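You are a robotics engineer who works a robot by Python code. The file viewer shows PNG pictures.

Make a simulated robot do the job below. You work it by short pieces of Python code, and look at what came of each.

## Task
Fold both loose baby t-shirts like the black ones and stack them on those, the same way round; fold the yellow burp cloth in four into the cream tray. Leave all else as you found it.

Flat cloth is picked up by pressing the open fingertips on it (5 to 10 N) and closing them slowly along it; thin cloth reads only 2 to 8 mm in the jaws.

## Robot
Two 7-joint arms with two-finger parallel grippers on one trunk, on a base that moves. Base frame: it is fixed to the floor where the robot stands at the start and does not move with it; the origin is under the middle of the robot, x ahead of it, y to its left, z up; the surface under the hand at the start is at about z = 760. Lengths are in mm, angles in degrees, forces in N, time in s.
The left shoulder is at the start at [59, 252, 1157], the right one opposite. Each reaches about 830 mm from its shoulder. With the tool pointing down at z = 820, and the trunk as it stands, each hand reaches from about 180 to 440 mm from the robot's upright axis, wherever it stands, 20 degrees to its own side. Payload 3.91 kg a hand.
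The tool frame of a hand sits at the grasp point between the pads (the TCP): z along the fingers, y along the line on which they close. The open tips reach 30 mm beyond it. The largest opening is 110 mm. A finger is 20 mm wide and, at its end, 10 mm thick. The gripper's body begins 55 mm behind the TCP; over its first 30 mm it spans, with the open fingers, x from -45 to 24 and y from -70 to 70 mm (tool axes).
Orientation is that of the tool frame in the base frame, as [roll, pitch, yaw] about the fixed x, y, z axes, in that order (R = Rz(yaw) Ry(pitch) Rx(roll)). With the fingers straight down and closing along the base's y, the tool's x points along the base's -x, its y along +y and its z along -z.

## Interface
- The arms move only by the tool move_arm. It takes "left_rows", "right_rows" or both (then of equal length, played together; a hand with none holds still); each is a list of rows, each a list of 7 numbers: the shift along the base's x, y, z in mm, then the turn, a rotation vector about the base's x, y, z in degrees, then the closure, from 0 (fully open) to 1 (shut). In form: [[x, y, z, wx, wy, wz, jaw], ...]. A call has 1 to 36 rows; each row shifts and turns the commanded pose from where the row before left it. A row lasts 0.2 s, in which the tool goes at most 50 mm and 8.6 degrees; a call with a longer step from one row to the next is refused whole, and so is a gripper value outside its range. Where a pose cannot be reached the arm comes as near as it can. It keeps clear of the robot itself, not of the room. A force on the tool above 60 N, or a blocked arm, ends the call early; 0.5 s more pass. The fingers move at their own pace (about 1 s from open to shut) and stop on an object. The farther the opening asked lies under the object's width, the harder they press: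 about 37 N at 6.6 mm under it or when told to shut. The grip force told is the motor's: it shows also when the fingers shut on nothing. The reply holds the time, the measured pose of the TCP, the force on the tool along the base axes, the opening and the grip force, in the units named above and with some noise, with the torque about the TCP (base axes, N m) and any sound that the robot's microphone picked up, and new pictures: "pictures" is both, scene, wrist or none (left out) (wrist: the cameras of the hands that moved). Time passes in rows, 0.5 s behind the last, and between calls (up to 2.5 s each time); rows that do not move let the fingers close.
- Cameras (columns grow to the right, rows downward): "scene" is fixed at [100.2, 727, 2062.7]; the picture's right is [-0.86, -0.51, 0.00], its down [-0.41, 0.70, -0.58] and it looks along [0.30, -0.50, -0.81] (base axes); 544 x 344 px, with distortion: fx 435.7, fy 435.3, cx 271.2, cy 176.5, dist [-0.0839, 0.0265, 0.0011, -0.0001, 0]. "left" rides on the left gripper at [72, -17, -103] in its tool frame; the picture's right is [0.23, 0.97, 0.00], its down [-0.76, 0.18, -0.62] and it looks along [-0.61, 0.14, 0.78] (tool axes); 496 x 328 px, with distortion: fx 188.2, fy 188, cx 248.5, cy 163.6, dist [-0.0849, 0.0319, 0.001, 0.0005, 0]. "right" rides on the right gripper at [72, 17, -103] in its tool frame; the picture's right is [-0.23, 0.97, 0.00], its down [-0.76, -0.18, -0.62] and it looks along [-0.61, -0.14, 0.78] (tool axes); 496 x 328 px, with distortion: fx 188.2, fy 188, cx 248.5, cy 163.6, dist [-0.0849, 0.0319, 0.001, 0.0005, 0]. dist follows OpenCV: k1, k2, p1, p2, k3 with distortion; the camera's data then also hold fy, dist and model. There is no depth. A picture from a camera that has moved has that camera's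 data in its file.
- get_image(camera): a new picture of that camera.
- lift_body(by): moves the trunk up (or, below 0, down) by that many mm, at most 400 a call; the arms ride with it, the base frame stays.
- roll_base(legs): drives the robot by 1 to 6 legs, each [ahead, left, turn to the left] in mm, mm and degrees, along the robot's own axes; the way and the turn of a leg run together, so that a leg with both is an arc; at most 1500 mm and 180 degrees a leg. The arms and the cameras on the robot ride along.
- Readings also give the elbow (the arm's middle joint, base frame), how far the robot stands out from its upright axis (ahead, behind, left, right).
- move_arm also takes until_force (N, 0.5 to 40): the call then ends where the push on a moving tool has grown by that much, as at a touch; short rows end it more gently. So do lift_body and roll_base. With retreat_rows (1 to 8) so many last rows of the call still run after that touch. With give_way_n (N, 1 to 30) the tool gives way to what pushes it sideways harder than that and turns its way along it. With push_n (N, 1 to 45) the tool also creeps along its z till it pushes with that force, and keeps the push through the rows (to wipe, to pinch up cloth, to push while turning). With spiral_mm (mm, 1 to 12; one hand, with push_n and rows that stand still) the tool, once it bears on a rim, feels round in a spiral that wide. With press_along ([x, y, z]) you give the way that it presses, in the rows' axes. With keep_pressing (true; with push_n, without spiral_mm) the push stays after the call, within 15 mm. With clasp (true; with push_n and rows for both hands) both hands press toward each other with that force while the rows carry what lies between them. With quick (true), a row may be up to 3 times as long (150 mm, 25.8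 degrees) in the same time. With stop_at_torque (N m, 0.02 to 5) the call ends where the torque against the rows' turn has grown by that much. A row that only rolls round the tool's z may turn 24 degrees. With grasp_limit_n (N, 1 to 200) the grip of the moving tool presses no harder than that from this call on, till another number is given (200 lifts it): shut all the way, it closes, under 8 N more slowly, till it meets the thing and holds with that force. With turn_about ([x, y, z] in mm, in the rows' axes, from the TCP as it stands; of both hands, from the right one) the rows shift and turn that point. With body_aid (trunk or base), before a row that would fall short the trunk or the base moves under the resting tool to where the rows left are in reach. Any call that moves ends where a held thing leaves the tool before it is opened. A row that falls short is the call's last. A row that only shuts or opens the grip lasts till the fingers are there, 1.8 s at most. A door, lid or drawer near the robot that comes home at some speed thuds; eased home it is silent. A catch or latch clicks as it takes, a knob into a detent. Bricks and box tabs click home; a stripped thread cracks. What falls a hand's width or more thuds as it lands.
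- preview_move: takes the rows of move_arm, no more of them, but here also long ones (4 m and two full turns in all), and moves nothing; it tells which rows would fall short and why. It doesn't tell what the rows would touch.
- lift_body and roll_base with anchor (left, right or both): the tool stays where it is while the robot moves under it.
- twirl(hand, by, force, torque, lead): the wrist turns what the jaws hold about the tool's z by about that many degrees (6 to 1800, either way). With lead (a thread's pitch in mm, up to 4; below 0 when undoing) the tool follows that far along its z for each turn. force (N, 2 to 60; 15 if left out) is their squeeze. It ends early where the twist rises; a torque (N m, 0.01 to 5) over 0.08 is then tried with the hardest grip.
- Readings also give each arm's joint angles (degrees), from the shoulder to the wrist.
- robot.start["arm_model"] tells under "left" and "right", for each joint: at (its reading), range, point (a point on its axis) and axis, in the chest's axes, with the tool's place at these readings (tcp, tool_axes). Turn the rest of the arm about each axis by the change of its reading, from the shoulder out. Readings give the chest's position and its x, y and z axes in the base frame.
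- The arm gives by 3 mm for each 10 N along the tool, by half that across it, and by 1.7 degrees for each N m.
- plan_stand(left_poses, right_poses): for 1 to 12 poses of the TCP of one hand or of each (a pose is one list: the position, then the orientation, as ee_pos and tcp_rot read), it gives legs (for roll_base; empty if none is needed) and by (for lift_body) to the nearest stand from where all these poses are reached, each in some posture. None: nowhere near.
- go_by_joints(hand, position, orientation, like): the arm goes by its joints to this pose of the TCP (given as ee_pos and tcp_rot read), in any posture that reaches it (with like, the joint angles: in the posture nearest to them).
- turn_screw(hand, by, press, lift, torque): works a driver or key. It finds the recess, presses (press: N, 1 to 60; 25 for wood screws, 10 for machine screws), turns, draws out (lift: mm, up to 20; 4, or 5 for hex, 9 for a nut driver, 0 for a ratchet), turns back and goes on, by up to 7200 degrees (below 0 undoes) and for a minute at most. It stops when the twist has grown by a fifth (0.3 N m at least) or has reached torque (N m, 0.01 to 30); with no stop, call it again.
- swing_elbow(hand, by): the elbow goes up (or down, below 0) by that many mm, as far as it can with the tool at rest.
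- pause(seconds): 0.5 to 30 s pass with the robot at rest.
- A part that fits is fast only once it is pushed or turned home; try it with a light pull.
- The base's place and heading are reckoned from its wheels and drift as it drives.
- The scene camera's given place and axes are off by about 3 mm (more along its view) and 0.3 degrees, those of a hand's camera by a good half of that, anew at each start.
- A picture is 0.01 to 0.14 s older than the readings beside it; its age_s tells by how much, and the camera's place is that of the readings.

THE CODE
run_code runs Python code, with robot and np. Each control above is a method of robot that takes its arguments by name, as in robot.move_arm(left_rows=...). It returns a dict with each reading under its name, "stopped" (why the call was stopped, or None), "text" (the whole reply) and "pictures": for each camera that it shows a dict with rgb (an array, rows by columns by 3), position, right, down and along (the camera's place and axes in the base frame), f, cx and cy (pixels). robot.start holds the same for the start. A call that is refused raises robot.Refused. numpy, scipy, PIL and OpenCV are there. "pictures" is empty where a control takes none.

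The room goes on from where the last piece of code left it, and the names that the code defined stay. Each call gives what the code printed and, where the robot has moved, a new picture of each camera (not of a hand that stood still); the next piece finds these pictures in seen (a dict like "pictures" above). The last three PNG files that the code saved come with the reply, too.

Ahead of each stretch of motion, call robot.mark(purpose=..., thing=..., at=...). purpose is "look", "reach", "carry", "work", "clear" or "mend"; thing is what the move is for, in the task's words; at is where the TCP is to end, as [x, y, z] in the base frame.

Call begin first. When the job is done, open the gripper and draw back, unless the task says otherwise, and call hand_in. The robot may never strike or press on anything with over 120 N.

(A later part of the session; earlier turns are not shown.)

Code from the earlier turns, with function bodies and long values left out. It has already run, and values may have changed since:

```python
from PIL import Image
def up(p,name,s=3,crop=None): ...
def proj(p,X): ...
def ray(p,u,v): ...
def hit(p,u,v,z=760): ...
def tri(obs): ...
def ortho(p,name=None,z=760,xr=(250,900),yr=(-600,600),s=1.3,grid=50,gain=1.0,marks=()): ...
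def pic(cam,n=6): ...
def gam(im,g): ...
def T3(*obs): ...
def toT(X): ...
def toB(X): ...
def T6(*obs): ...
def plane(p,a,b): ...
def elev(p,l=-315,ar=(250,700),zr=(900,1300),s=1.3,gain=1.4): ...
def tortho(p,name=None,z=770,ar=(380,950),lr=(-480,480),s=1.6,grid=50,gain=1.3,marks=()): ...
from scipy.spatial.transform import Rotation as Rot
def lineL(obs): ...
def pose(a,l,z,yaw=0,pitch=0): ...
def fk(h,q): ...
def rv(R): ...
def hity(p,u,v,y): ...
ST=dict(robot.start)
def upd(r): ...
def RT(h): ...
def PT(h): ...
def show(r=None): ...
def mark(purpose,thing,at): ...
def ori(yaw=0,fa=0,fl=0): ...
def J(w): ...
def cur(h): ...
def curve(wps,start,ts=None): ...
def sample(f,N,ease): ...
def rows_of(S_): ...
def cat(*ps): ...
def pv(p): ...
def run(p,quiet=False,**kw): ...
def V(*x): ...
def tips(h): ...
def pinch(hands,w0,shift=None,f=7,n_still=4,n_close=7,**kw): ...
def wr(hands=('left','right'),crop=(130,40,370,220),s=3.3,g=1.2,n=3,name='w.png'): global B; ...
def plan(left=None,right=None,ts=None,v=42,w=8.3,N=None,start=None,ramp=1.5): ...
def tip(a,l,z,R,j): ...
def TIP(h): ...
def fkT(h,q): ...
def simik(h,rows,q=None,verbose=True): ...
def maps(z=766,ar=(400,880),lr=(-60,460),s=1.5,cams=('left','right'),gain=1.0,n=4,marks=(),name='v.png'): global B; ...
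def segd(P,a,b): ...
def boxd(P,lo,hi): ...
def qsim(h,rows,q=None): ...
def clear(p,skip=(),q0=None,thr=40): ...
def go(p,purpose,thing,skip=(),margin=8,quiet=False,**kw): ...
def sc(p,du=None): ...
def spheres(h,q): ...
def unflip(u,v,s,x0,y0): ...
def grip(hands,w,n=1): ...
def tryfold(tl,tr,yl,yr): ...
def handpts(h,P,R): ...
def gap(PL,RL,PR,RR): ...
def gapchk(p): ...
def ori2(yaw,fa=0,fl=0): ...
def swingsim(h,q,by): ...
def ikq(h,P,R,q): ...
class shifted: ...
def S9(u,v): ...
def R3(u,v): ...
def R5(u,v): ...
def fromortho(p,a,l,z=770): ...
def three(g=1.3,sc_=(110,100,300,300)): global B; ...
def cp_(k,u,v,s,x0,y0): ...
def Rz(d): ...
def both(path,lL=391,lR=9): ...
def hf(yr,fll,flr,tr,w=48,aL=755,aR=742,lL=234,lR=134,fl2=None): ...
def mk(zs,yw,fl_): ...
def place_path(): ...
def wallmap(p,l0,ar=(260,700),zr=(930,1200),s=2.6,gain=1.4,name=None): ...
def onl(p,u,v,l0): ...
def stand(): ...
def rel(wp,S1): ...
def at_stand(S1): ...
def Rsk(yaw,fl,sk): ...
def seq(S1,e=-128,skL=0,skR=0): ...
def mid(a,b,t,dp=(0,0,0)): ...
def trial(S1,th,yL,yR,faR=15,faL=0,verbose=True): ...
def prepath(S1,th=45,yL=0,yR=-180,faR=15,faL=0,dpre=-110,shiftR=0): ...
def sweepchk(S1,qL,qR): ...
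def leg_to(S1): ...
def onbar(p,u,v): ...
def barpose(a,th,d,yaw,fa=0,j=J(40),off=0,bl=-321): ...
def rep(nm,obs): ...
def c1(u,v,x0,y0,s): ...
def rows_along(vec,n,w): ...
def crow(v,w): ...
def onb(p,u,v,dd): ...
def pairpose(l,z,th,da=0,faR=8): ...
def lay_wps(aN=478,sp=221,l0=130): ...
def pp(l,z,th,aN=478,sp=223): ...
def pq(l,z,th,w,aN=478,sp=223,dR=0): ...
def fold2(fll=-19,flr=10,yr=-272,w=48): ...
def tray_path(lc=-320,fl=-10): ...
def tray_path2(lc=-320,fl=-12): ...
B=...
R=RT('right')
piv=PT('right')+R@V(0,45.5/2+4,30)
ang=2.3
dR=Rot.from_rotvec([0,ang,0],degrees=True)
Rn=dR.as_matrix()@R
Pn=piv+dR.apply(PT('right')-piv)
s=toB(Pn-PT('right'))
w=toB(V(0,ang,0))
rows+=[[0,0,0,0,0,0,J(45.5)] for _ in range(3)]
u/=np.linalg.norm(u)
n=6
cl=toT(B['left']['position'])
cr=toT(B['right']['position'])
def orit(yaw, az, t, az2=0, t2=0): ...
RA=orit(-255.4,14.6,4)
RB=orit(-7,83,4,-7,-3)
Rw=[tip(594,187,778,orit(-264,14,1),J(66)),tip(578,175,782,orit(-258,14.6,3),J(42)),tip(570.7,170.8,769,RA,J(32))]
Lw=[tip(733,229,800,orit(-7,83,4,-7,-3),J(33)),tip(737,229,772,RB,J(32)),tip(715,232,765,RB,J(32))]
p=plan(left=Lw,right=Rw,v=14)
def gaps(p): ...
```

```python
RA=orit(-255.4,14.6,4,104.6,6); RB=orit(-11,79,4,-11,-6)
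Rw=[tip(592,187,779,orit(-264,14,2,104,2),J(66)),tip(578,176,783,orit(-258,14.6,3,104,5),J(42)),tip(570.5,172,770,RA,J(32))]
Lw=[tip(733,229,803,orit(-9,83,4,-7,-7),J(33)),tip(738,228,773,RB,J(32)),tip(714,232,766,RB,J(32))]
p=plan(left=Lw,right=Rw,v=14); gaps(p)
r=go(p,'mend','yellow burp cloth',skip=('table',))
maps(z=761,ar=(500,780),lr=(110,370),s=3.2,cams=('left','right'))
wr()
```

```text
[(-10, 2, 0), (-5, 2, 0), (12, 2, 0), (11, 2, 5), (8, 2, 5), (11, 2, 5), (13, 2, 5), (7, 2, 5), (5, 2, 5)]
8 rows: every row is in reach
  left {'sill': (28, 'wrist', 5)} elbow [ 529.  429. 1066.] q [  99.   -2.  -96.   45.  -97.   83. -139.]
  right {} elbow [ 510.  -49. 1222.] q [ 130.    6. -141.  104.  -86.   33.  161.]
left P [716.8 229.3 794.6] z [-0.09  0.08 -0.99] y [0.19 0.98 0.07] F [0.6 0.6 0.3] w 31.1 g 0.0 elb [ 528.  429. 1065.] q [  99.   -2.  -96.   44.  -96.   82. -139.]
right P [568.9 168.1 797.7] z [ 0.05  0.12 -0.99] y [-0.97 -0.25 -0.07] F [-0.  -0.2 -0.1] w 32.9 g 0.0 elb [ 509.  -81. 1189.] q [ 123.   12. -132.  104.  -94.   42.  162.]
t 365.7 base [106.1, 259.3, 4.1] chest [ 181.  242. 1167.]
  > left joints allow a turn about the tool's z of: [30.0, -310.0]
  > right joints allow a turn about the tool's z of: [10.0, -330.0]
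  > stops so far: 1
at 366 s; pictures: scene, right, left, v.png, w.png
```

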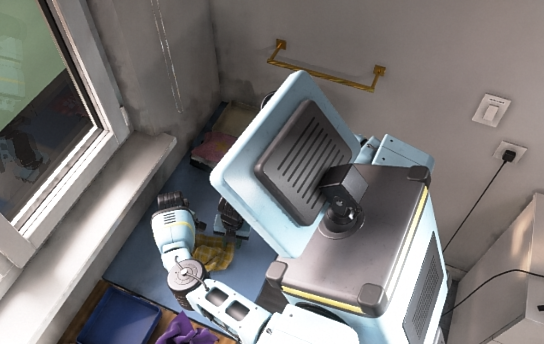

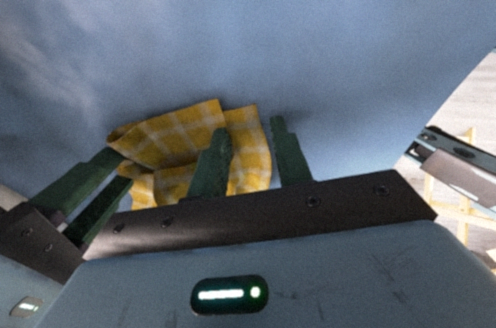

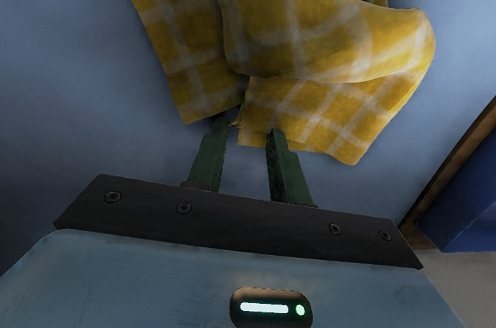

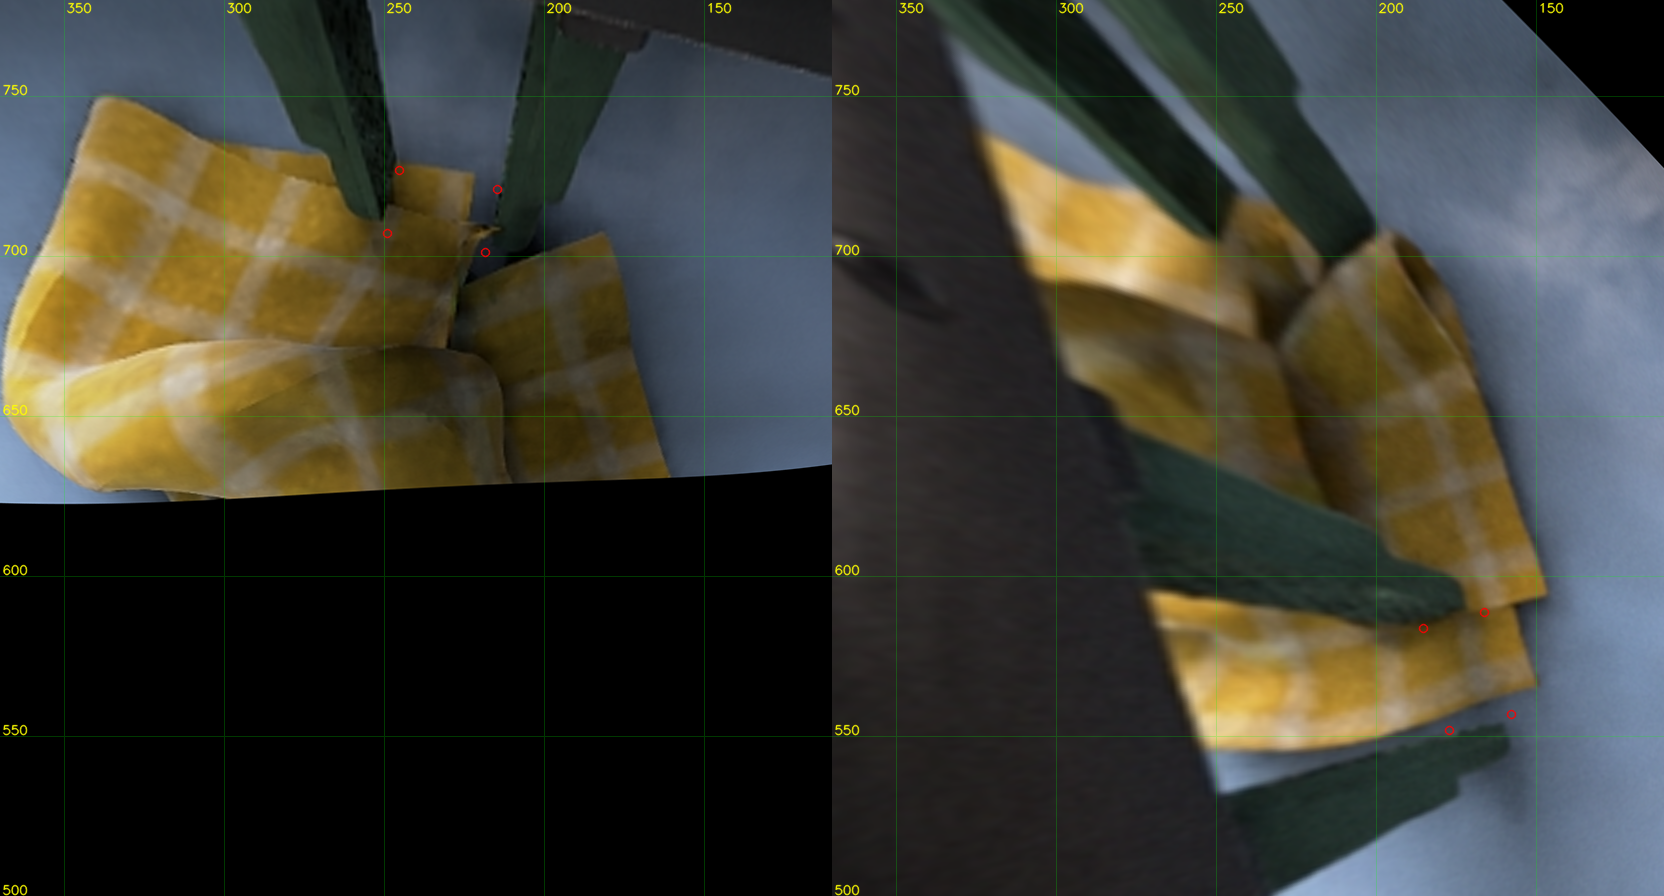

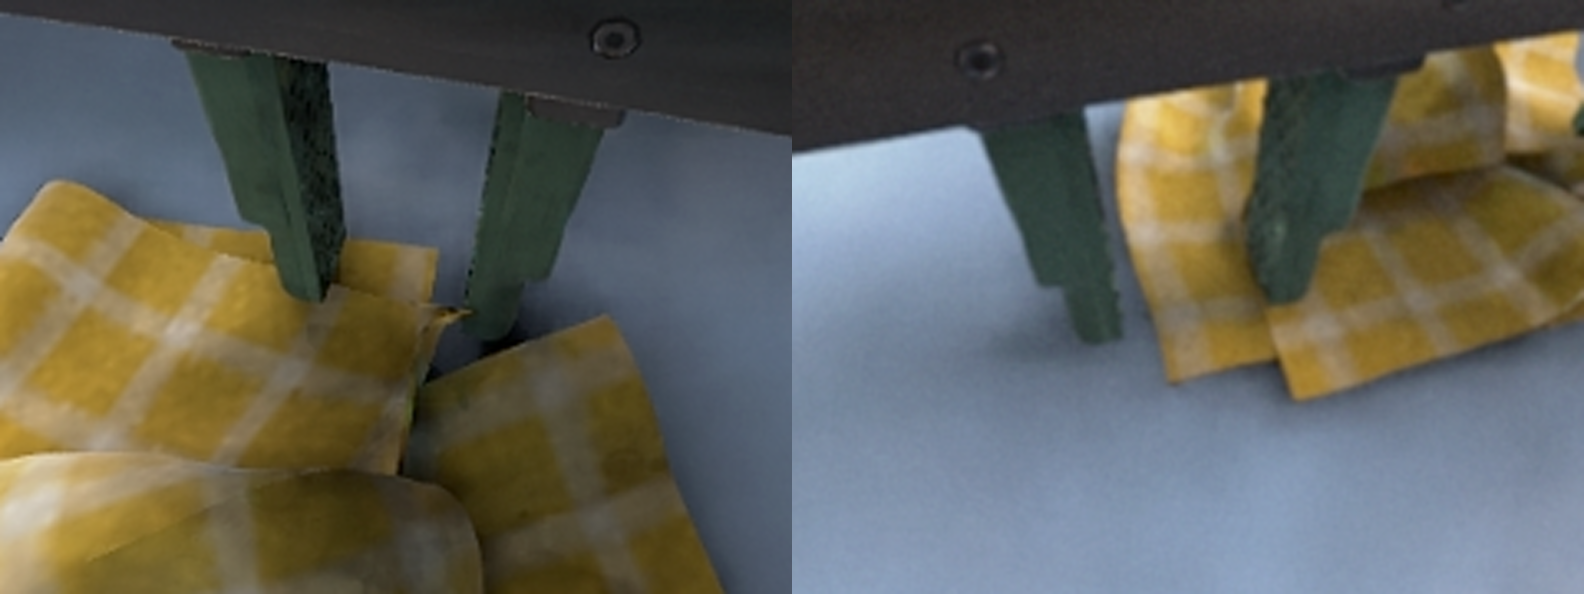

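```python
def azv(az): return V(np.cos(np.radians(az)),np.sin(np.radians(az)),0)
tl=TIP('left'); tr=TIP('right'); print(tl.round(1),tr.round(1))
RB=orit(-11,79,2.5,-11,-3.5); RA=orit(-255.4,14.6,4,104.6,4)
tl2=tl+7*azv(-11); tr2=tr-1.5*azv(14.6)
p=plan(left=[tip(tl2[0],tl2[1],765,RB,J(32))],right=[tip(tr2[0],tr2[1],765.5,RA,J(32))],N=2,ramp=0)
mark('mend','yellow burp cloth',V(tl2[0],tl2[1],789))
run(p,quiet=True)
r=pinch(('left','right'),32,shift={'left':12*azv(79),'right':14*azv(14.6)},f=7,n_still=3,n_close=7)
print(TIP('left').round(1),TIP('right').round(1))
wr(crop=(160,60,340,200),s=4.4)
```

```text
[714.1 231.8 764.8] [570.3 171.7 767.9]
left P [724.2 239.7 790.4] z [-0.04  0.05 -1.  ] y [0.19 0.98 0.05] F [-1.5  0.2  8.1] w 2.6 g 6.2 elb [ 532.  447. 1063.] q [  99.    1.  -96.   48.  -98.   79. -138.]
right P [581.3 173.7 788.7] z [ 0.05  0.08 -1.  ] y [-0.97 -0.25 -0.07] F [-1.  -1.   6.4] w 2.6 g 6.7 elb [ 511.  -76. 1168.] q [ 120.   12. -129.   99.  -94.   47.  160.]
t 369.3 base [106.1, 259.2, 4.1] chest [ 180.  241. 1167.]
  > left joints allow a turn about the tool's z of: [30.0, -310.0]
  > right joints allow a turn about the tool's z of: [10.0, -330.0]
  > stops so far: 1
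[722.8 241.4 760.5] [582.7 176.1 758.8]
at 369 s; pictures: scene, right, left, w.png
```

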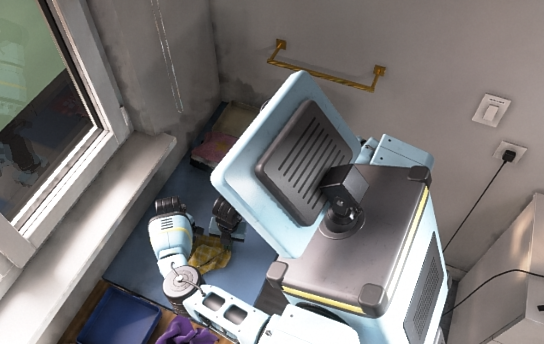

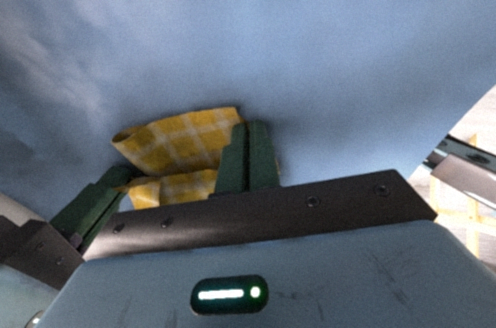

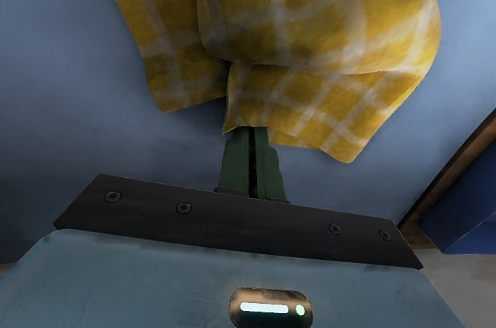

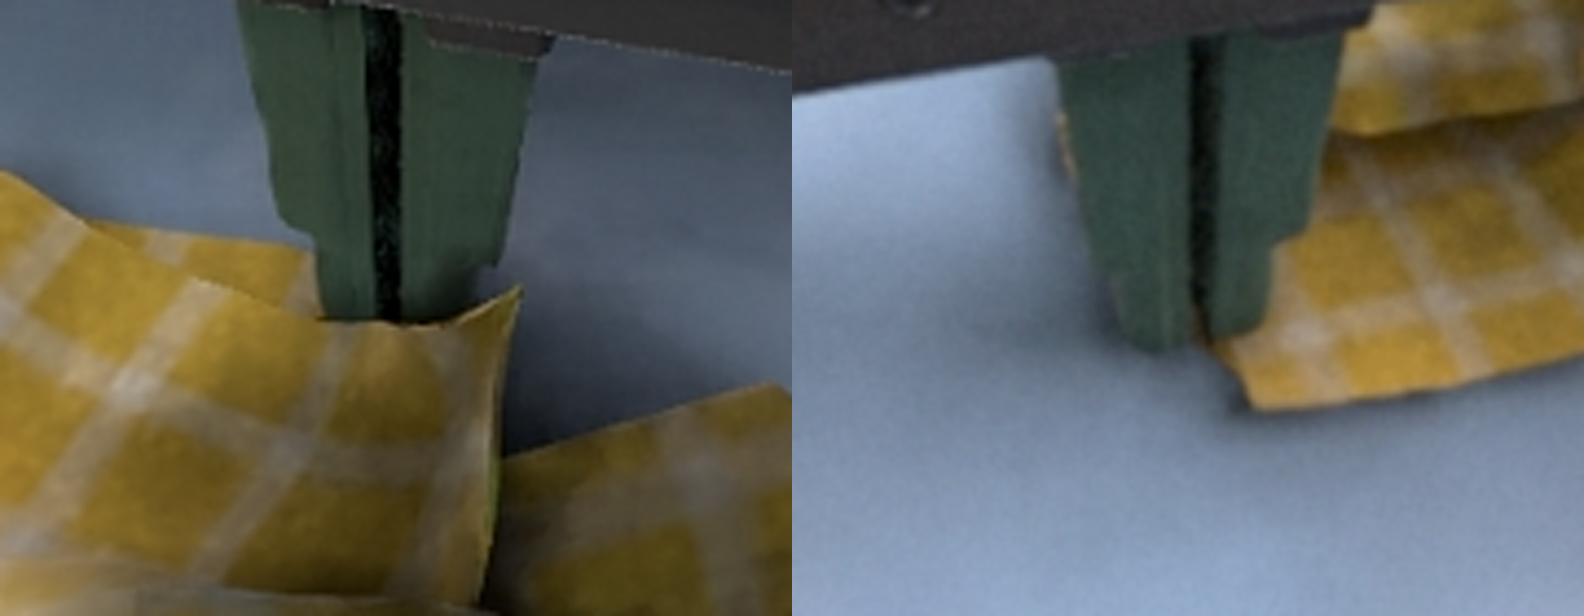

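```python
r=robot.get_image(camera='right'); print({k:r[k] for k in r if 'grip' in k})
B={k:pic(k,8) for k in('left','right')}
up(gam(B['right']['rgb'],1.3),'r.png',9,crop=(190,90,310,200));up(gam(B['left']['rgb'],1.6),'l.png',9,crop=(190,90,310,200))
Image.fromarray(np.hstack([tortho(B[k],None,z=761,ar=(500,780),lr=(110,370),s=3.2,gain=1.0,marks=tips(k)) for k in('left','right')])).save('v.png')
```

```text
{}
at 369 s; pictures: r.png, l.png, v.png
```

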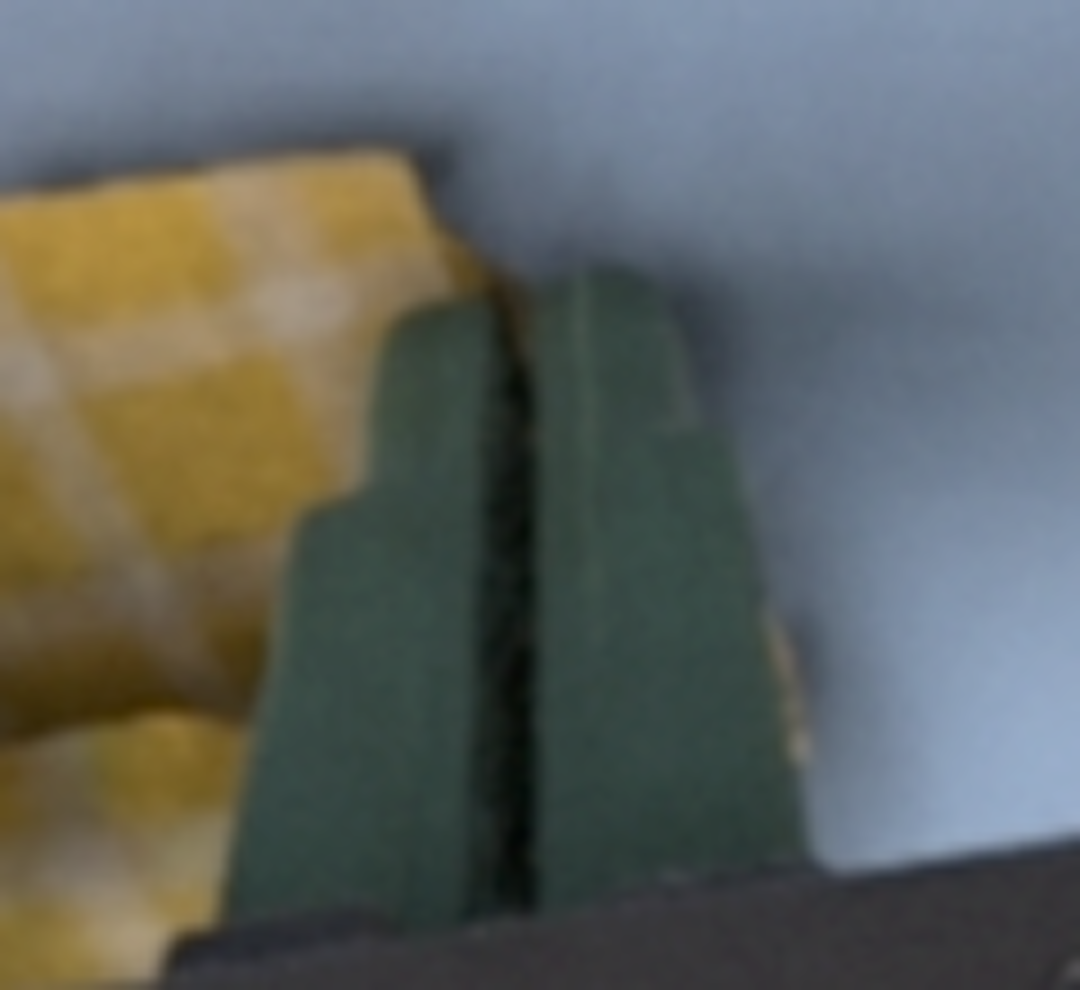

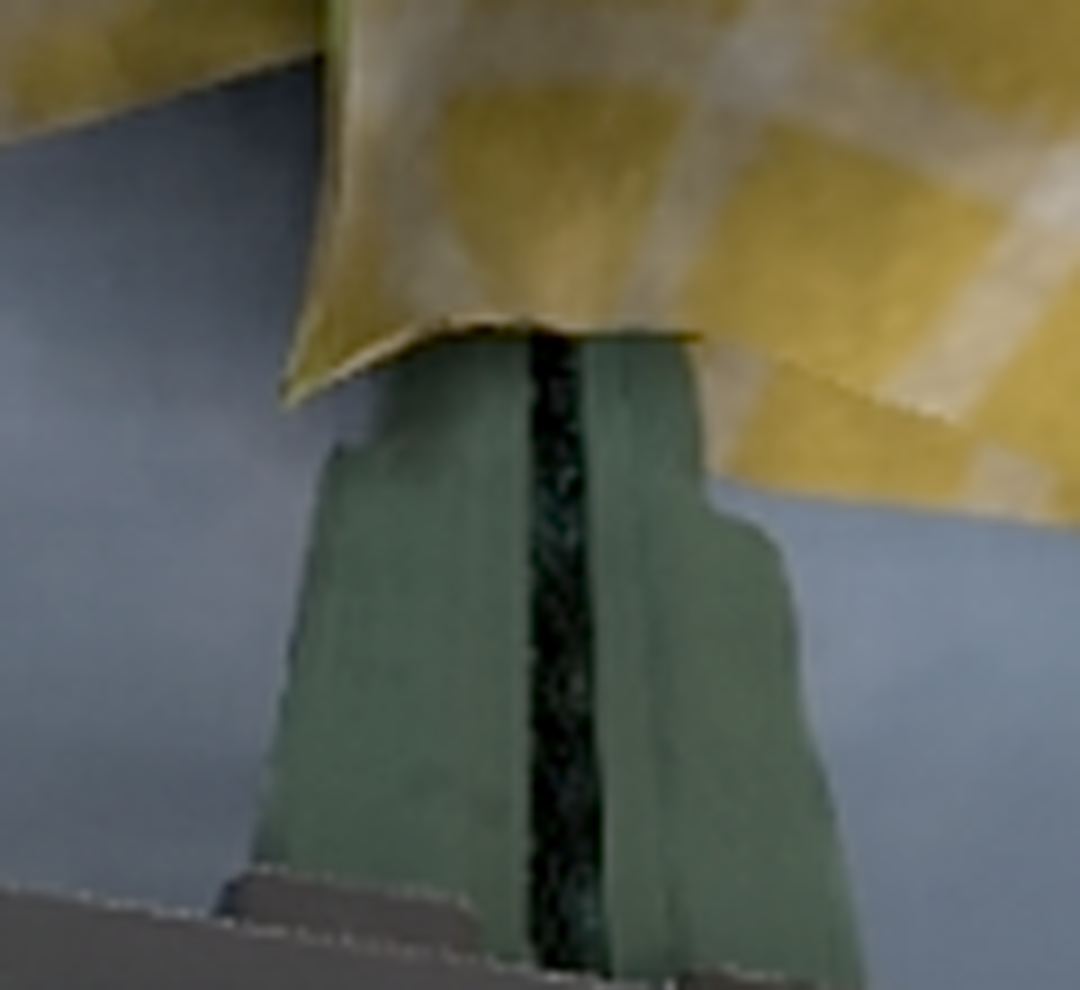

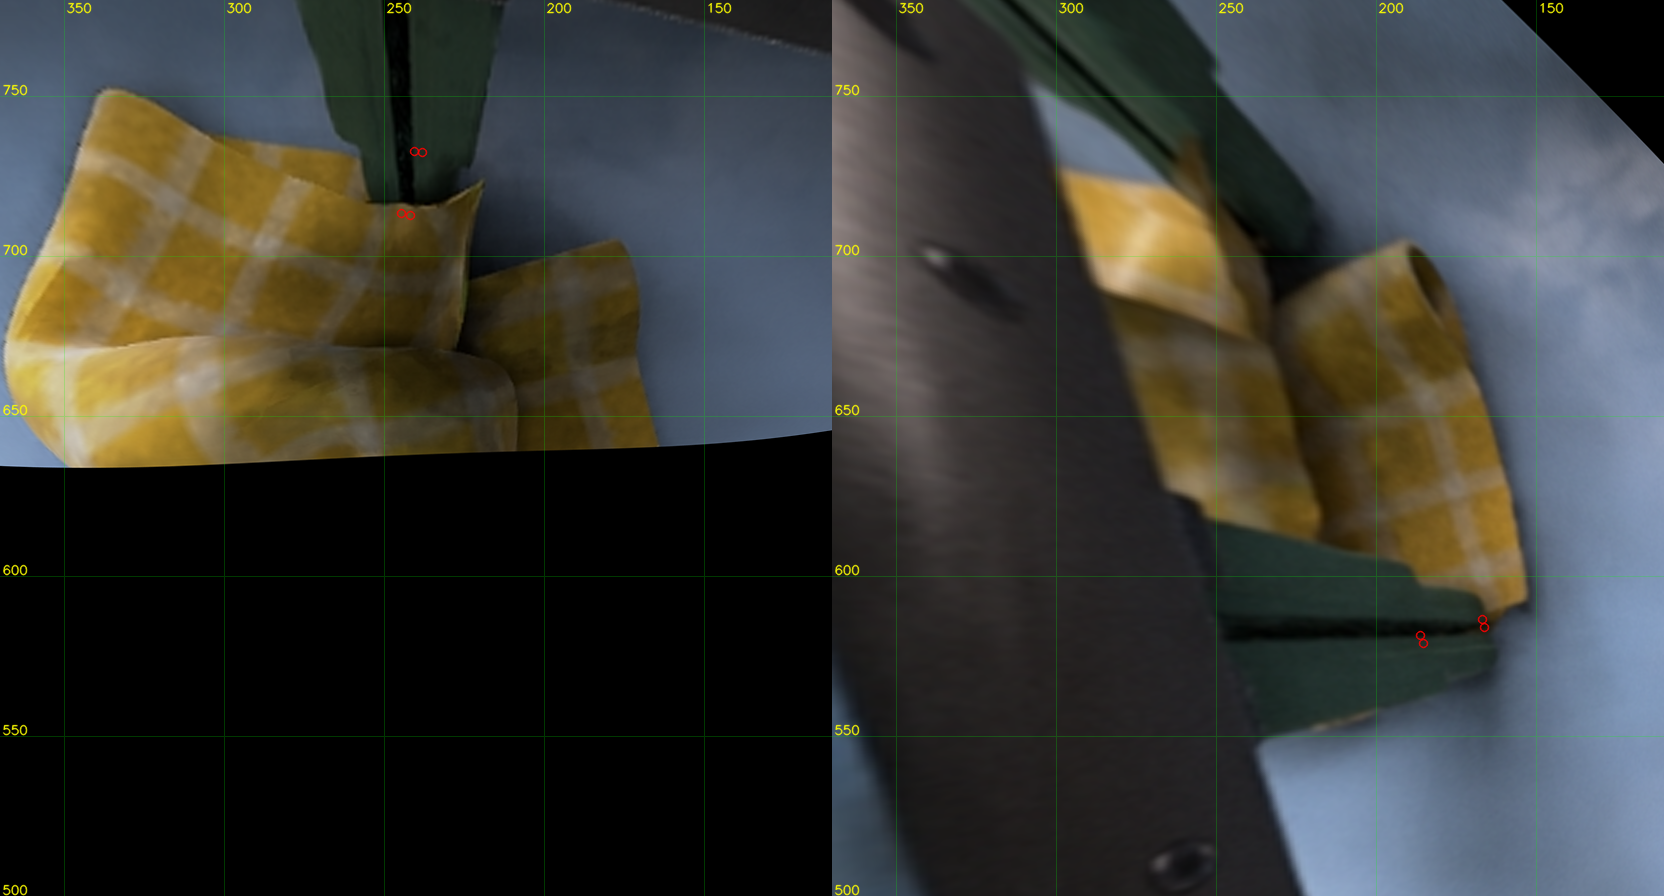

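```python
tl=TIP('left'); tr=TIP('right')
p=plan(left=[tip(tl[0]+1,tl[1]+10,806,orit(2,79,2,-11,-3),1)],right=[tip(tr[0]-8,tr[1]-6,804,orit(-250,14.6,5,104.6,4),1)],v=20)
r=go(p,'mend','yellow burp cloth',skip=('table',))
three(sc_=(140,180,290,320))
```

```text
4 rows: every row is in reach
  left {} elbow [ 539.  473. 1087.] q [ 103.    5.  -94.   56.  -97.   83. -122.]
  right {} elbow [ 503.  -93. 1203.] q [ 126.   15. -128.  106.  -93.   48.  157.]
left P [725.6 251.8 832.4] z [-0.05  0.04 -1.  ] y [-0.03  1.    0.05] F [-0.1  1.   0. ] w 2.6 g 6.1 elb [ 539.  473. 1085.] q [ 102.    5.  -94.   56.  -96.   83. -123.]
right P [572.8 167.4 831.5] z [ 0.07  0.1  -0.99] y [-0.94 -0.34 -0.1 ] F [ 0.2 -0.1 -0.1] w 2.6 g 6.5 elb [ 504. -104. 1188.] q [ 123.   17. -125.  106.  -96.   51.  157.]
t 370.6 base [106.1, 259.3, 4.1] chest [ 181.  242. 1167.]
  > left joints allow a turn about the tool's z of: [50.0, -300.0]
  > right joints allow a turn about the tool's z of: [20.0, -330.0]
  > stops so far: 1
at 371 s; pictures: scene, right, left, l.png, r.png, s.png
```

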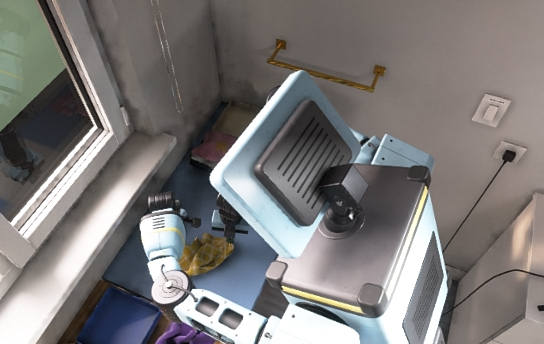

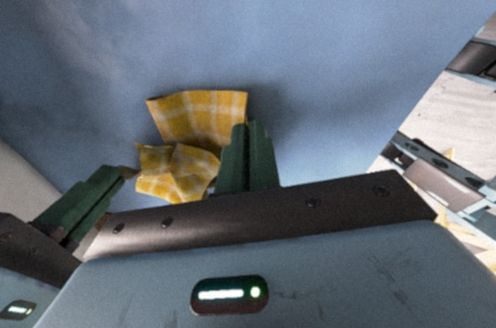

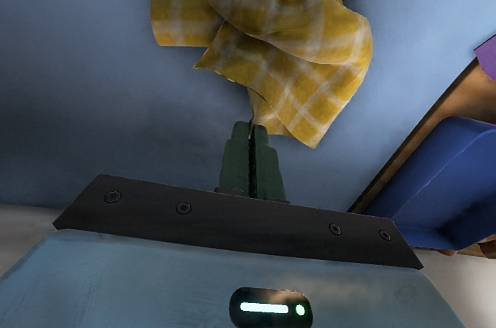

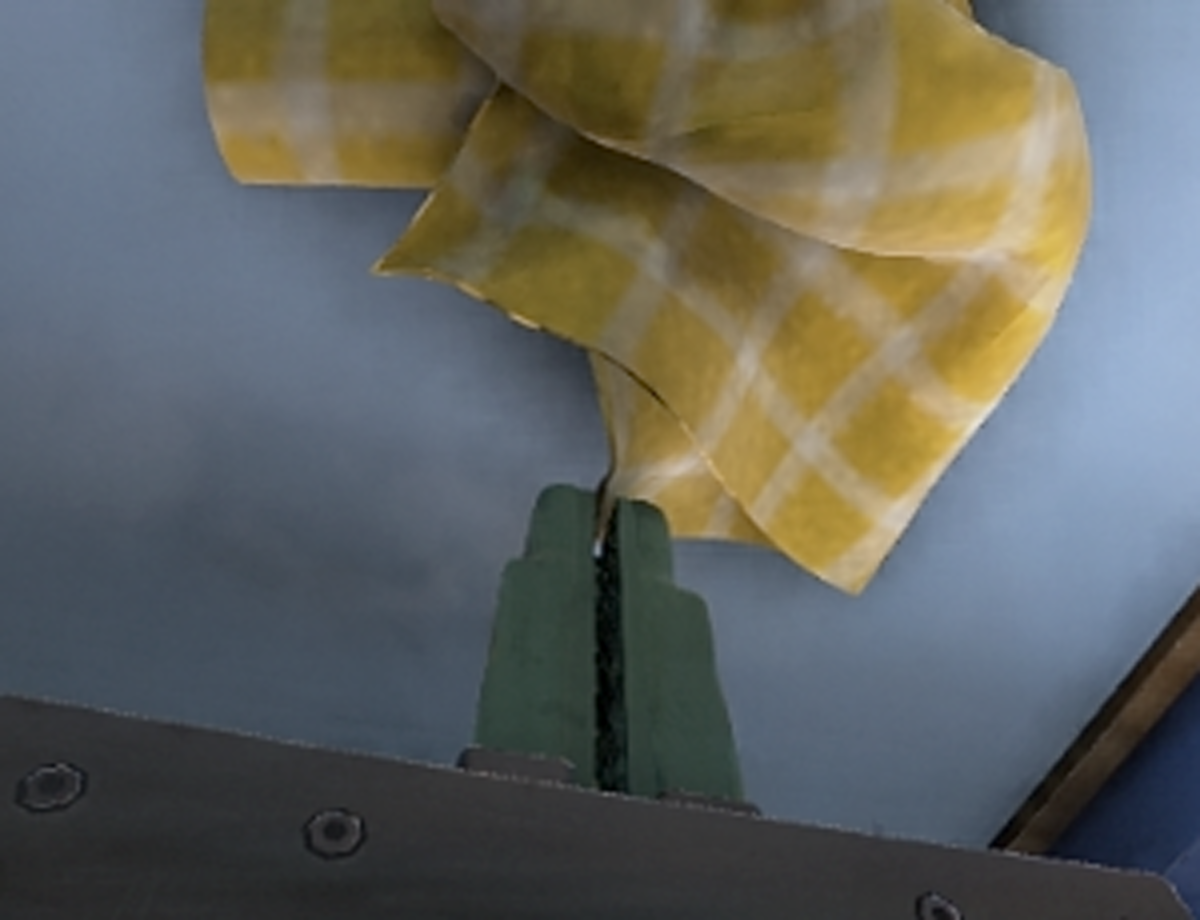

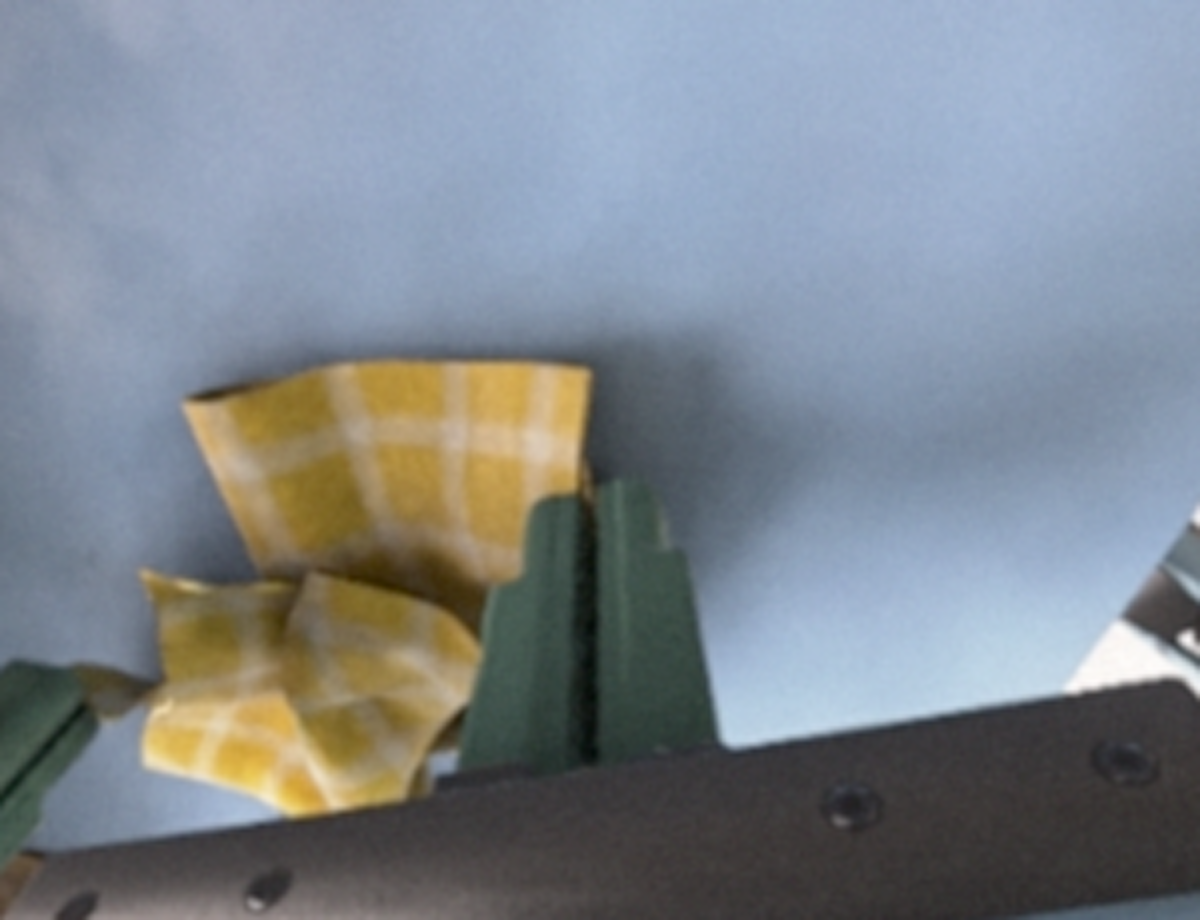

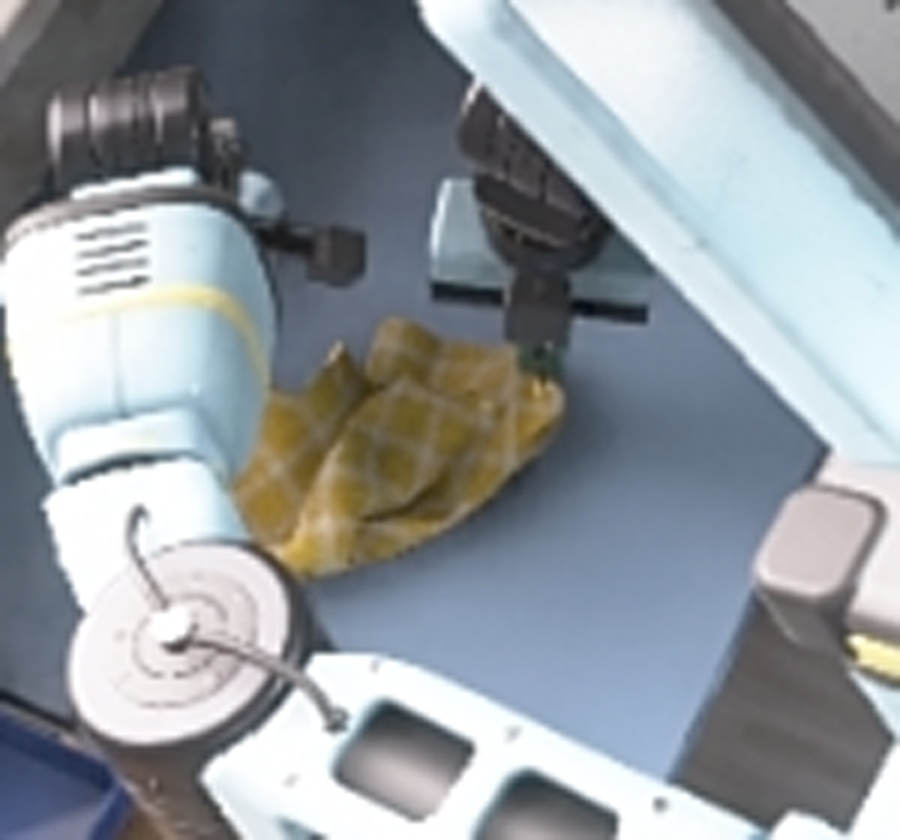

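```python
def seq1(th,C,sp=214,side=1,off=V(10,4,0),lean=20):
    u=azv(th); n=azv(th-90)*side; azn=th-90 if side==1 else th+90
    path=[(-20,1030,lean),(25,985,lean*.8),(90,925,lean*.4),(145,868,3),(95,858,6),(52,822,12),(32,777,15),(2,780,10)]
    L=[];R=[]
    for t,z,f in path:
        c=V(C[0],C[1],0)+n*t
        a=c+u*sp/2+off; b=c-u*sp/2
        L.append(tip(a[0],a[1],z,orit(th-4,azn,f),1)); R.append(tip(b[0],b[1],z,orit(th-360,azn,f),1))
    return L,R
def longrows(W,start):
    rows=[];P,R=start[0],start[1]
    for p_,R_,j in W:
        rows.append([float(x) for x in list(toB(p_-P))+list(toB(rv(R_@R.T)))+[j]]); P,R=p_,R_
    return rows
def pvl(L,R):
    t=robot.preview_move(left_rows=longrows(L,cur('left')),right_rows=longrows(R,cur('right')))['text']; print(t[:900]); return t
def lift_mid(th,L0,R0):
    cl,cr=cur('left'),cur('right')
    yl=(2+th-4)/2; yr=(-250+th-360)/2
    ml=(cl[0]+L0[0])/2; mr=(cr[0]+R0[0])/2
    d=ml-mr; d[2]=0; k=(170-np.linalg.norm(d))/2; d/=np.linalg.norm(d)
    return (ml+d*k+V(0,0,30),ori(yl,8,0),1),(mr-d*k+V(0,0,30),ori(yr,8,0),1)
for th,C,side in[(105,(510,225),1),(135,(560,190),1),(180,(600,140),1),(180,(600,280),-1),(165,(590,160),1)]:
    L,R=seq1(th,C,side=side); ml,mr=lift_mid(th,L[0],R[0])
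    print('==',th,C,side); pvl([ml]+L,[mr]+R)
```

```text
== 105 (510, 225) 1
every row is in reach
== 135 (560, 190) 1
every row is in reach
== 180 (600, 140) 1
left hand would fall short: row 2 (row 2: the arm would meet the robot's body; short by 8.0 mm and 4.0 degrees; the last pose is in reach with the trunk moved by -200.0 mm; with body_aid the robot looks for a place from which the rows are in reach)
== 180 (600, 280) -1
right hand would fall short: row 2, 3, 8, 9 (row 2: the arm would meet the robot's body; short by 42.0 mm and 12.0 degrees; the last pose is in reach with the trunk moved by -250.0 mm; with body_aid the robot looks for a place from which the rows are in reach)
== 165 (590, 160) 1
every row is in reach
at 371 s; pictures: scene
```

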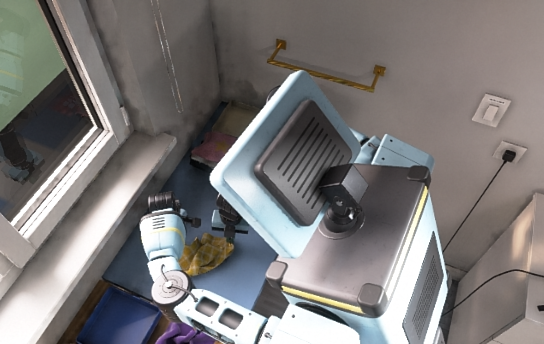

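```python
def seq2(th,C,d=-1,off=V(10,4,0),ll=9,lr=18):
    # d=-1: left end goes over to the right
    u=azv(th)*d; n=azv(th-90); azu=th if d==1 else th+180
    path=[(-120,810,-5),(-108,760,-5),(-92,800,-3),(-60,840,0),(-8,858,4),(45,838,9),(77,803,13),(88,778,15),(112,780,10),(112,830,5)]
    L=[];R=[]
    for t,z,f in path:
        c=V(C[0],C[1],0)+u*t
        a=c+n*108+off; b=c+n*18
        L.append(tip(a[0],a[1],z,orit(th+90,azu+180,f,th+90,ll),1)); R.append(tip(b[0],b[1],z,orit(th-270,azu+180,f,th-90,lr),1))
    return L,R
for th,C in[(105,(510,225)),(105,(540,200)),(120,(540,200)),(135,(560,190)),(135,(545,170))]:
  for d in(-1,1):
    L,R=seq1(th,C); ml,mr=lift_mid(th,L[0],R[0]); L2,R2=seq2(th,C,d)
    upL=(L[-1][0]+V(0,0,50),orit(th+30,0,0),1); upR=(R[-1][0]+V(0,0,50),orit(th-320,0,0),1)
    print('==',th,C,d,'gap',gap(L2[1][0],L2[1][1],R2[1][0],R2[1][1])); pvl([ml]+L+[upL]+L2,[mr]+R+[upR]+R2)
```

```text
== 105 (510, 225) -1 gap (27, 17, 2)
every row is in reach
== 105 (510, 225) 1 gap (26, 17, 2)
every row is in reach
== 105 (540, 200) -1 gap (27, 17, 2)
left hand would fall short: row 17, 18, 19, 20 (row 17: the arm would meet the robot's body; short by 12.0 mm and 1.0 degrees; the last pose is in reach with the trunk moved by -50.0 mm; with body_aid the robot looks for a place from which the rows are in reach)
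== 105 (540, 200) 1 gap (26, 17, 2)
left hand would fall short: row 11, 12 (row 11: the arm would meet the robot's body; short by 19.0 mm and 4.0 degrees; another posture of the arm reaches the last pose; with body_aid the robot looks for a place from which the rows are in reach)
== 120 (540, 200) -1 gap (27, 17, 2)
left hand would fall short: row 18, 19, 20 (row 18: the arm is stretched; short by 19.0 mm and 1.0 degrees; another posture of the arm reaches the last pose; with body_aid the robot looks for a place from which the rows are in reach)
== 120 (540, 200) 1 gap (27, 17, 2)
left hand would fall short: row 12 (row 12: the arm would meet the robot's body; short by 45.0 mm and 0.0 degrees; another posture of the arm reaches the last pose; with body_aid the robot looks for a place from which the rows are in reach)
== 135 (560, 190) -1 gap (27, 13, 2)
left hand would fall short: row 18, 19, 20 (row 18: the arm is stretched; short by 16.0 mm and 1.0 degrees; another posture of the arm reaches the last pose; with body_aid the robot looks for a place from which the rows are in reach)
== 135 (560, 190) 1 gap (26, 13, 2)
every row is in reach
== 135 (545, 170) -1 gap (27, 13, 2)
left hand would fall short: row 18, 19, 20 (row 18: the arm is stretched; short by 14.0 mm and 1.0 degrees; another posture of the arm reaches the last pose; with body_aid the robot looks for a place from which the rows are in reach)
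== 135 (545, 170) 1 gap (26, 13, 2)
every row is in reach
at 371 s; pictures: scene
```

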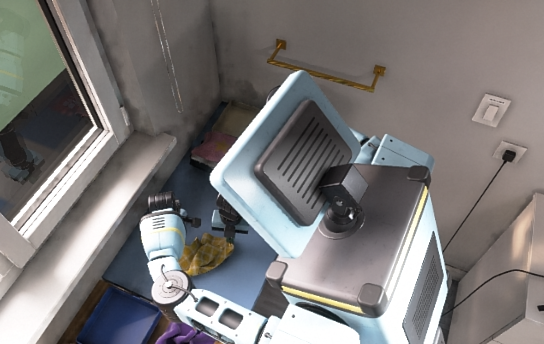

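```python
TH=105; CC=(515,230)
L,R=seq1(TH,CC,sp=196)
Lw=[tip(700,285,905,orit(35,15,4),1),tip(610,318,995,orit(72,15,12),1),L[0]]
Rw=[tip(565,158,905,orit(-250,15,10),1),tip(548,140,995,orit(-252,15,16),1),R[0]]
p=plan(left=Lw,right=Rw,v=32)
PL=PT('left').copy();PR=PT('right').copy();ds=[]
for a,b in zip(p['left_rows'],p['right_rows']):
    PL+=toT(a[:3]);PR+=toT(b[:3]);ds.append(round(np.linalg.norm(PL-V(10,4,0)-PR)))
print(ds); gaps(p)
r=go(p,'mend','yellow burp cloth',skip=('table',))
B={k:pic(k,3) for k in('left','right','scene')}
up(gam(B['left']['rgb'],1.2),'l.png',2.5);up(gam(B['right']['rgb'],1.2),'r.png',2.5);up(gam(B['scene']['rgb'],1.3),'s.png',5,crop=(130,150,320,330))
```

```text
[166, 170, 173, 176, 178, 180, 181, 182, 183, 182, 182, 184, 188, 194, 196]
[(16, 2, 5), (17, 2, 5), (18, 2, 5), (19, 2, 5), (20, 2, 5), (21, 2, 5), (22, 2, 4), (21, 2, 4), (20, 2, 4), (21, 2, 4), (21, 2, 4), (24, 2, 5), (30, 2, 5), (38, 2, 5), (47, 2, 9), (50, 2, 9)]
15 rows: every row is in reach
  left {} elbow [ 529.  588. 1218.] q [125.  25. -81. 139. -89. 105.  37.]
  right {} elbow [ 411. -178. 1337.] q [ 154.   32. -112.  135.  -86.   64.  172.]
left P [ 471.   321.7 1057.5] z [ 0.33  0.09 -0.94] y [-0.92 -0.17 -0.34] F [ 0.5  0.5 -0.1] w 2.2 g 5.9 elb [ 519.  593. 1252.] q [131.  26. -87. 139. -88.  98.  37.]
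right P [ 511.5  128.2 1057.8] z [ 0.32  0.08 -0.94] y [-0.91 -0.24 -0.33] F [ 0.2 -0.3 -0.1] w 2.6 g 7.0 elb [ 412. -177. 1338.] q [ 153.   32. -112.  134.  -86.   64.  171.]
t 374.2 base [106.2, 259.3, 4.1] chest [ 181.  242. 1168.]
  > left joints allow a turn about the tool's z of: [210.0, -130.0]
  > right joints allow a turn about the tool's z of: [0.0, -340.0]
  > stops so far: 1
at 375 s; pictures: scene, right, left, l.png, r.png, s.png
```

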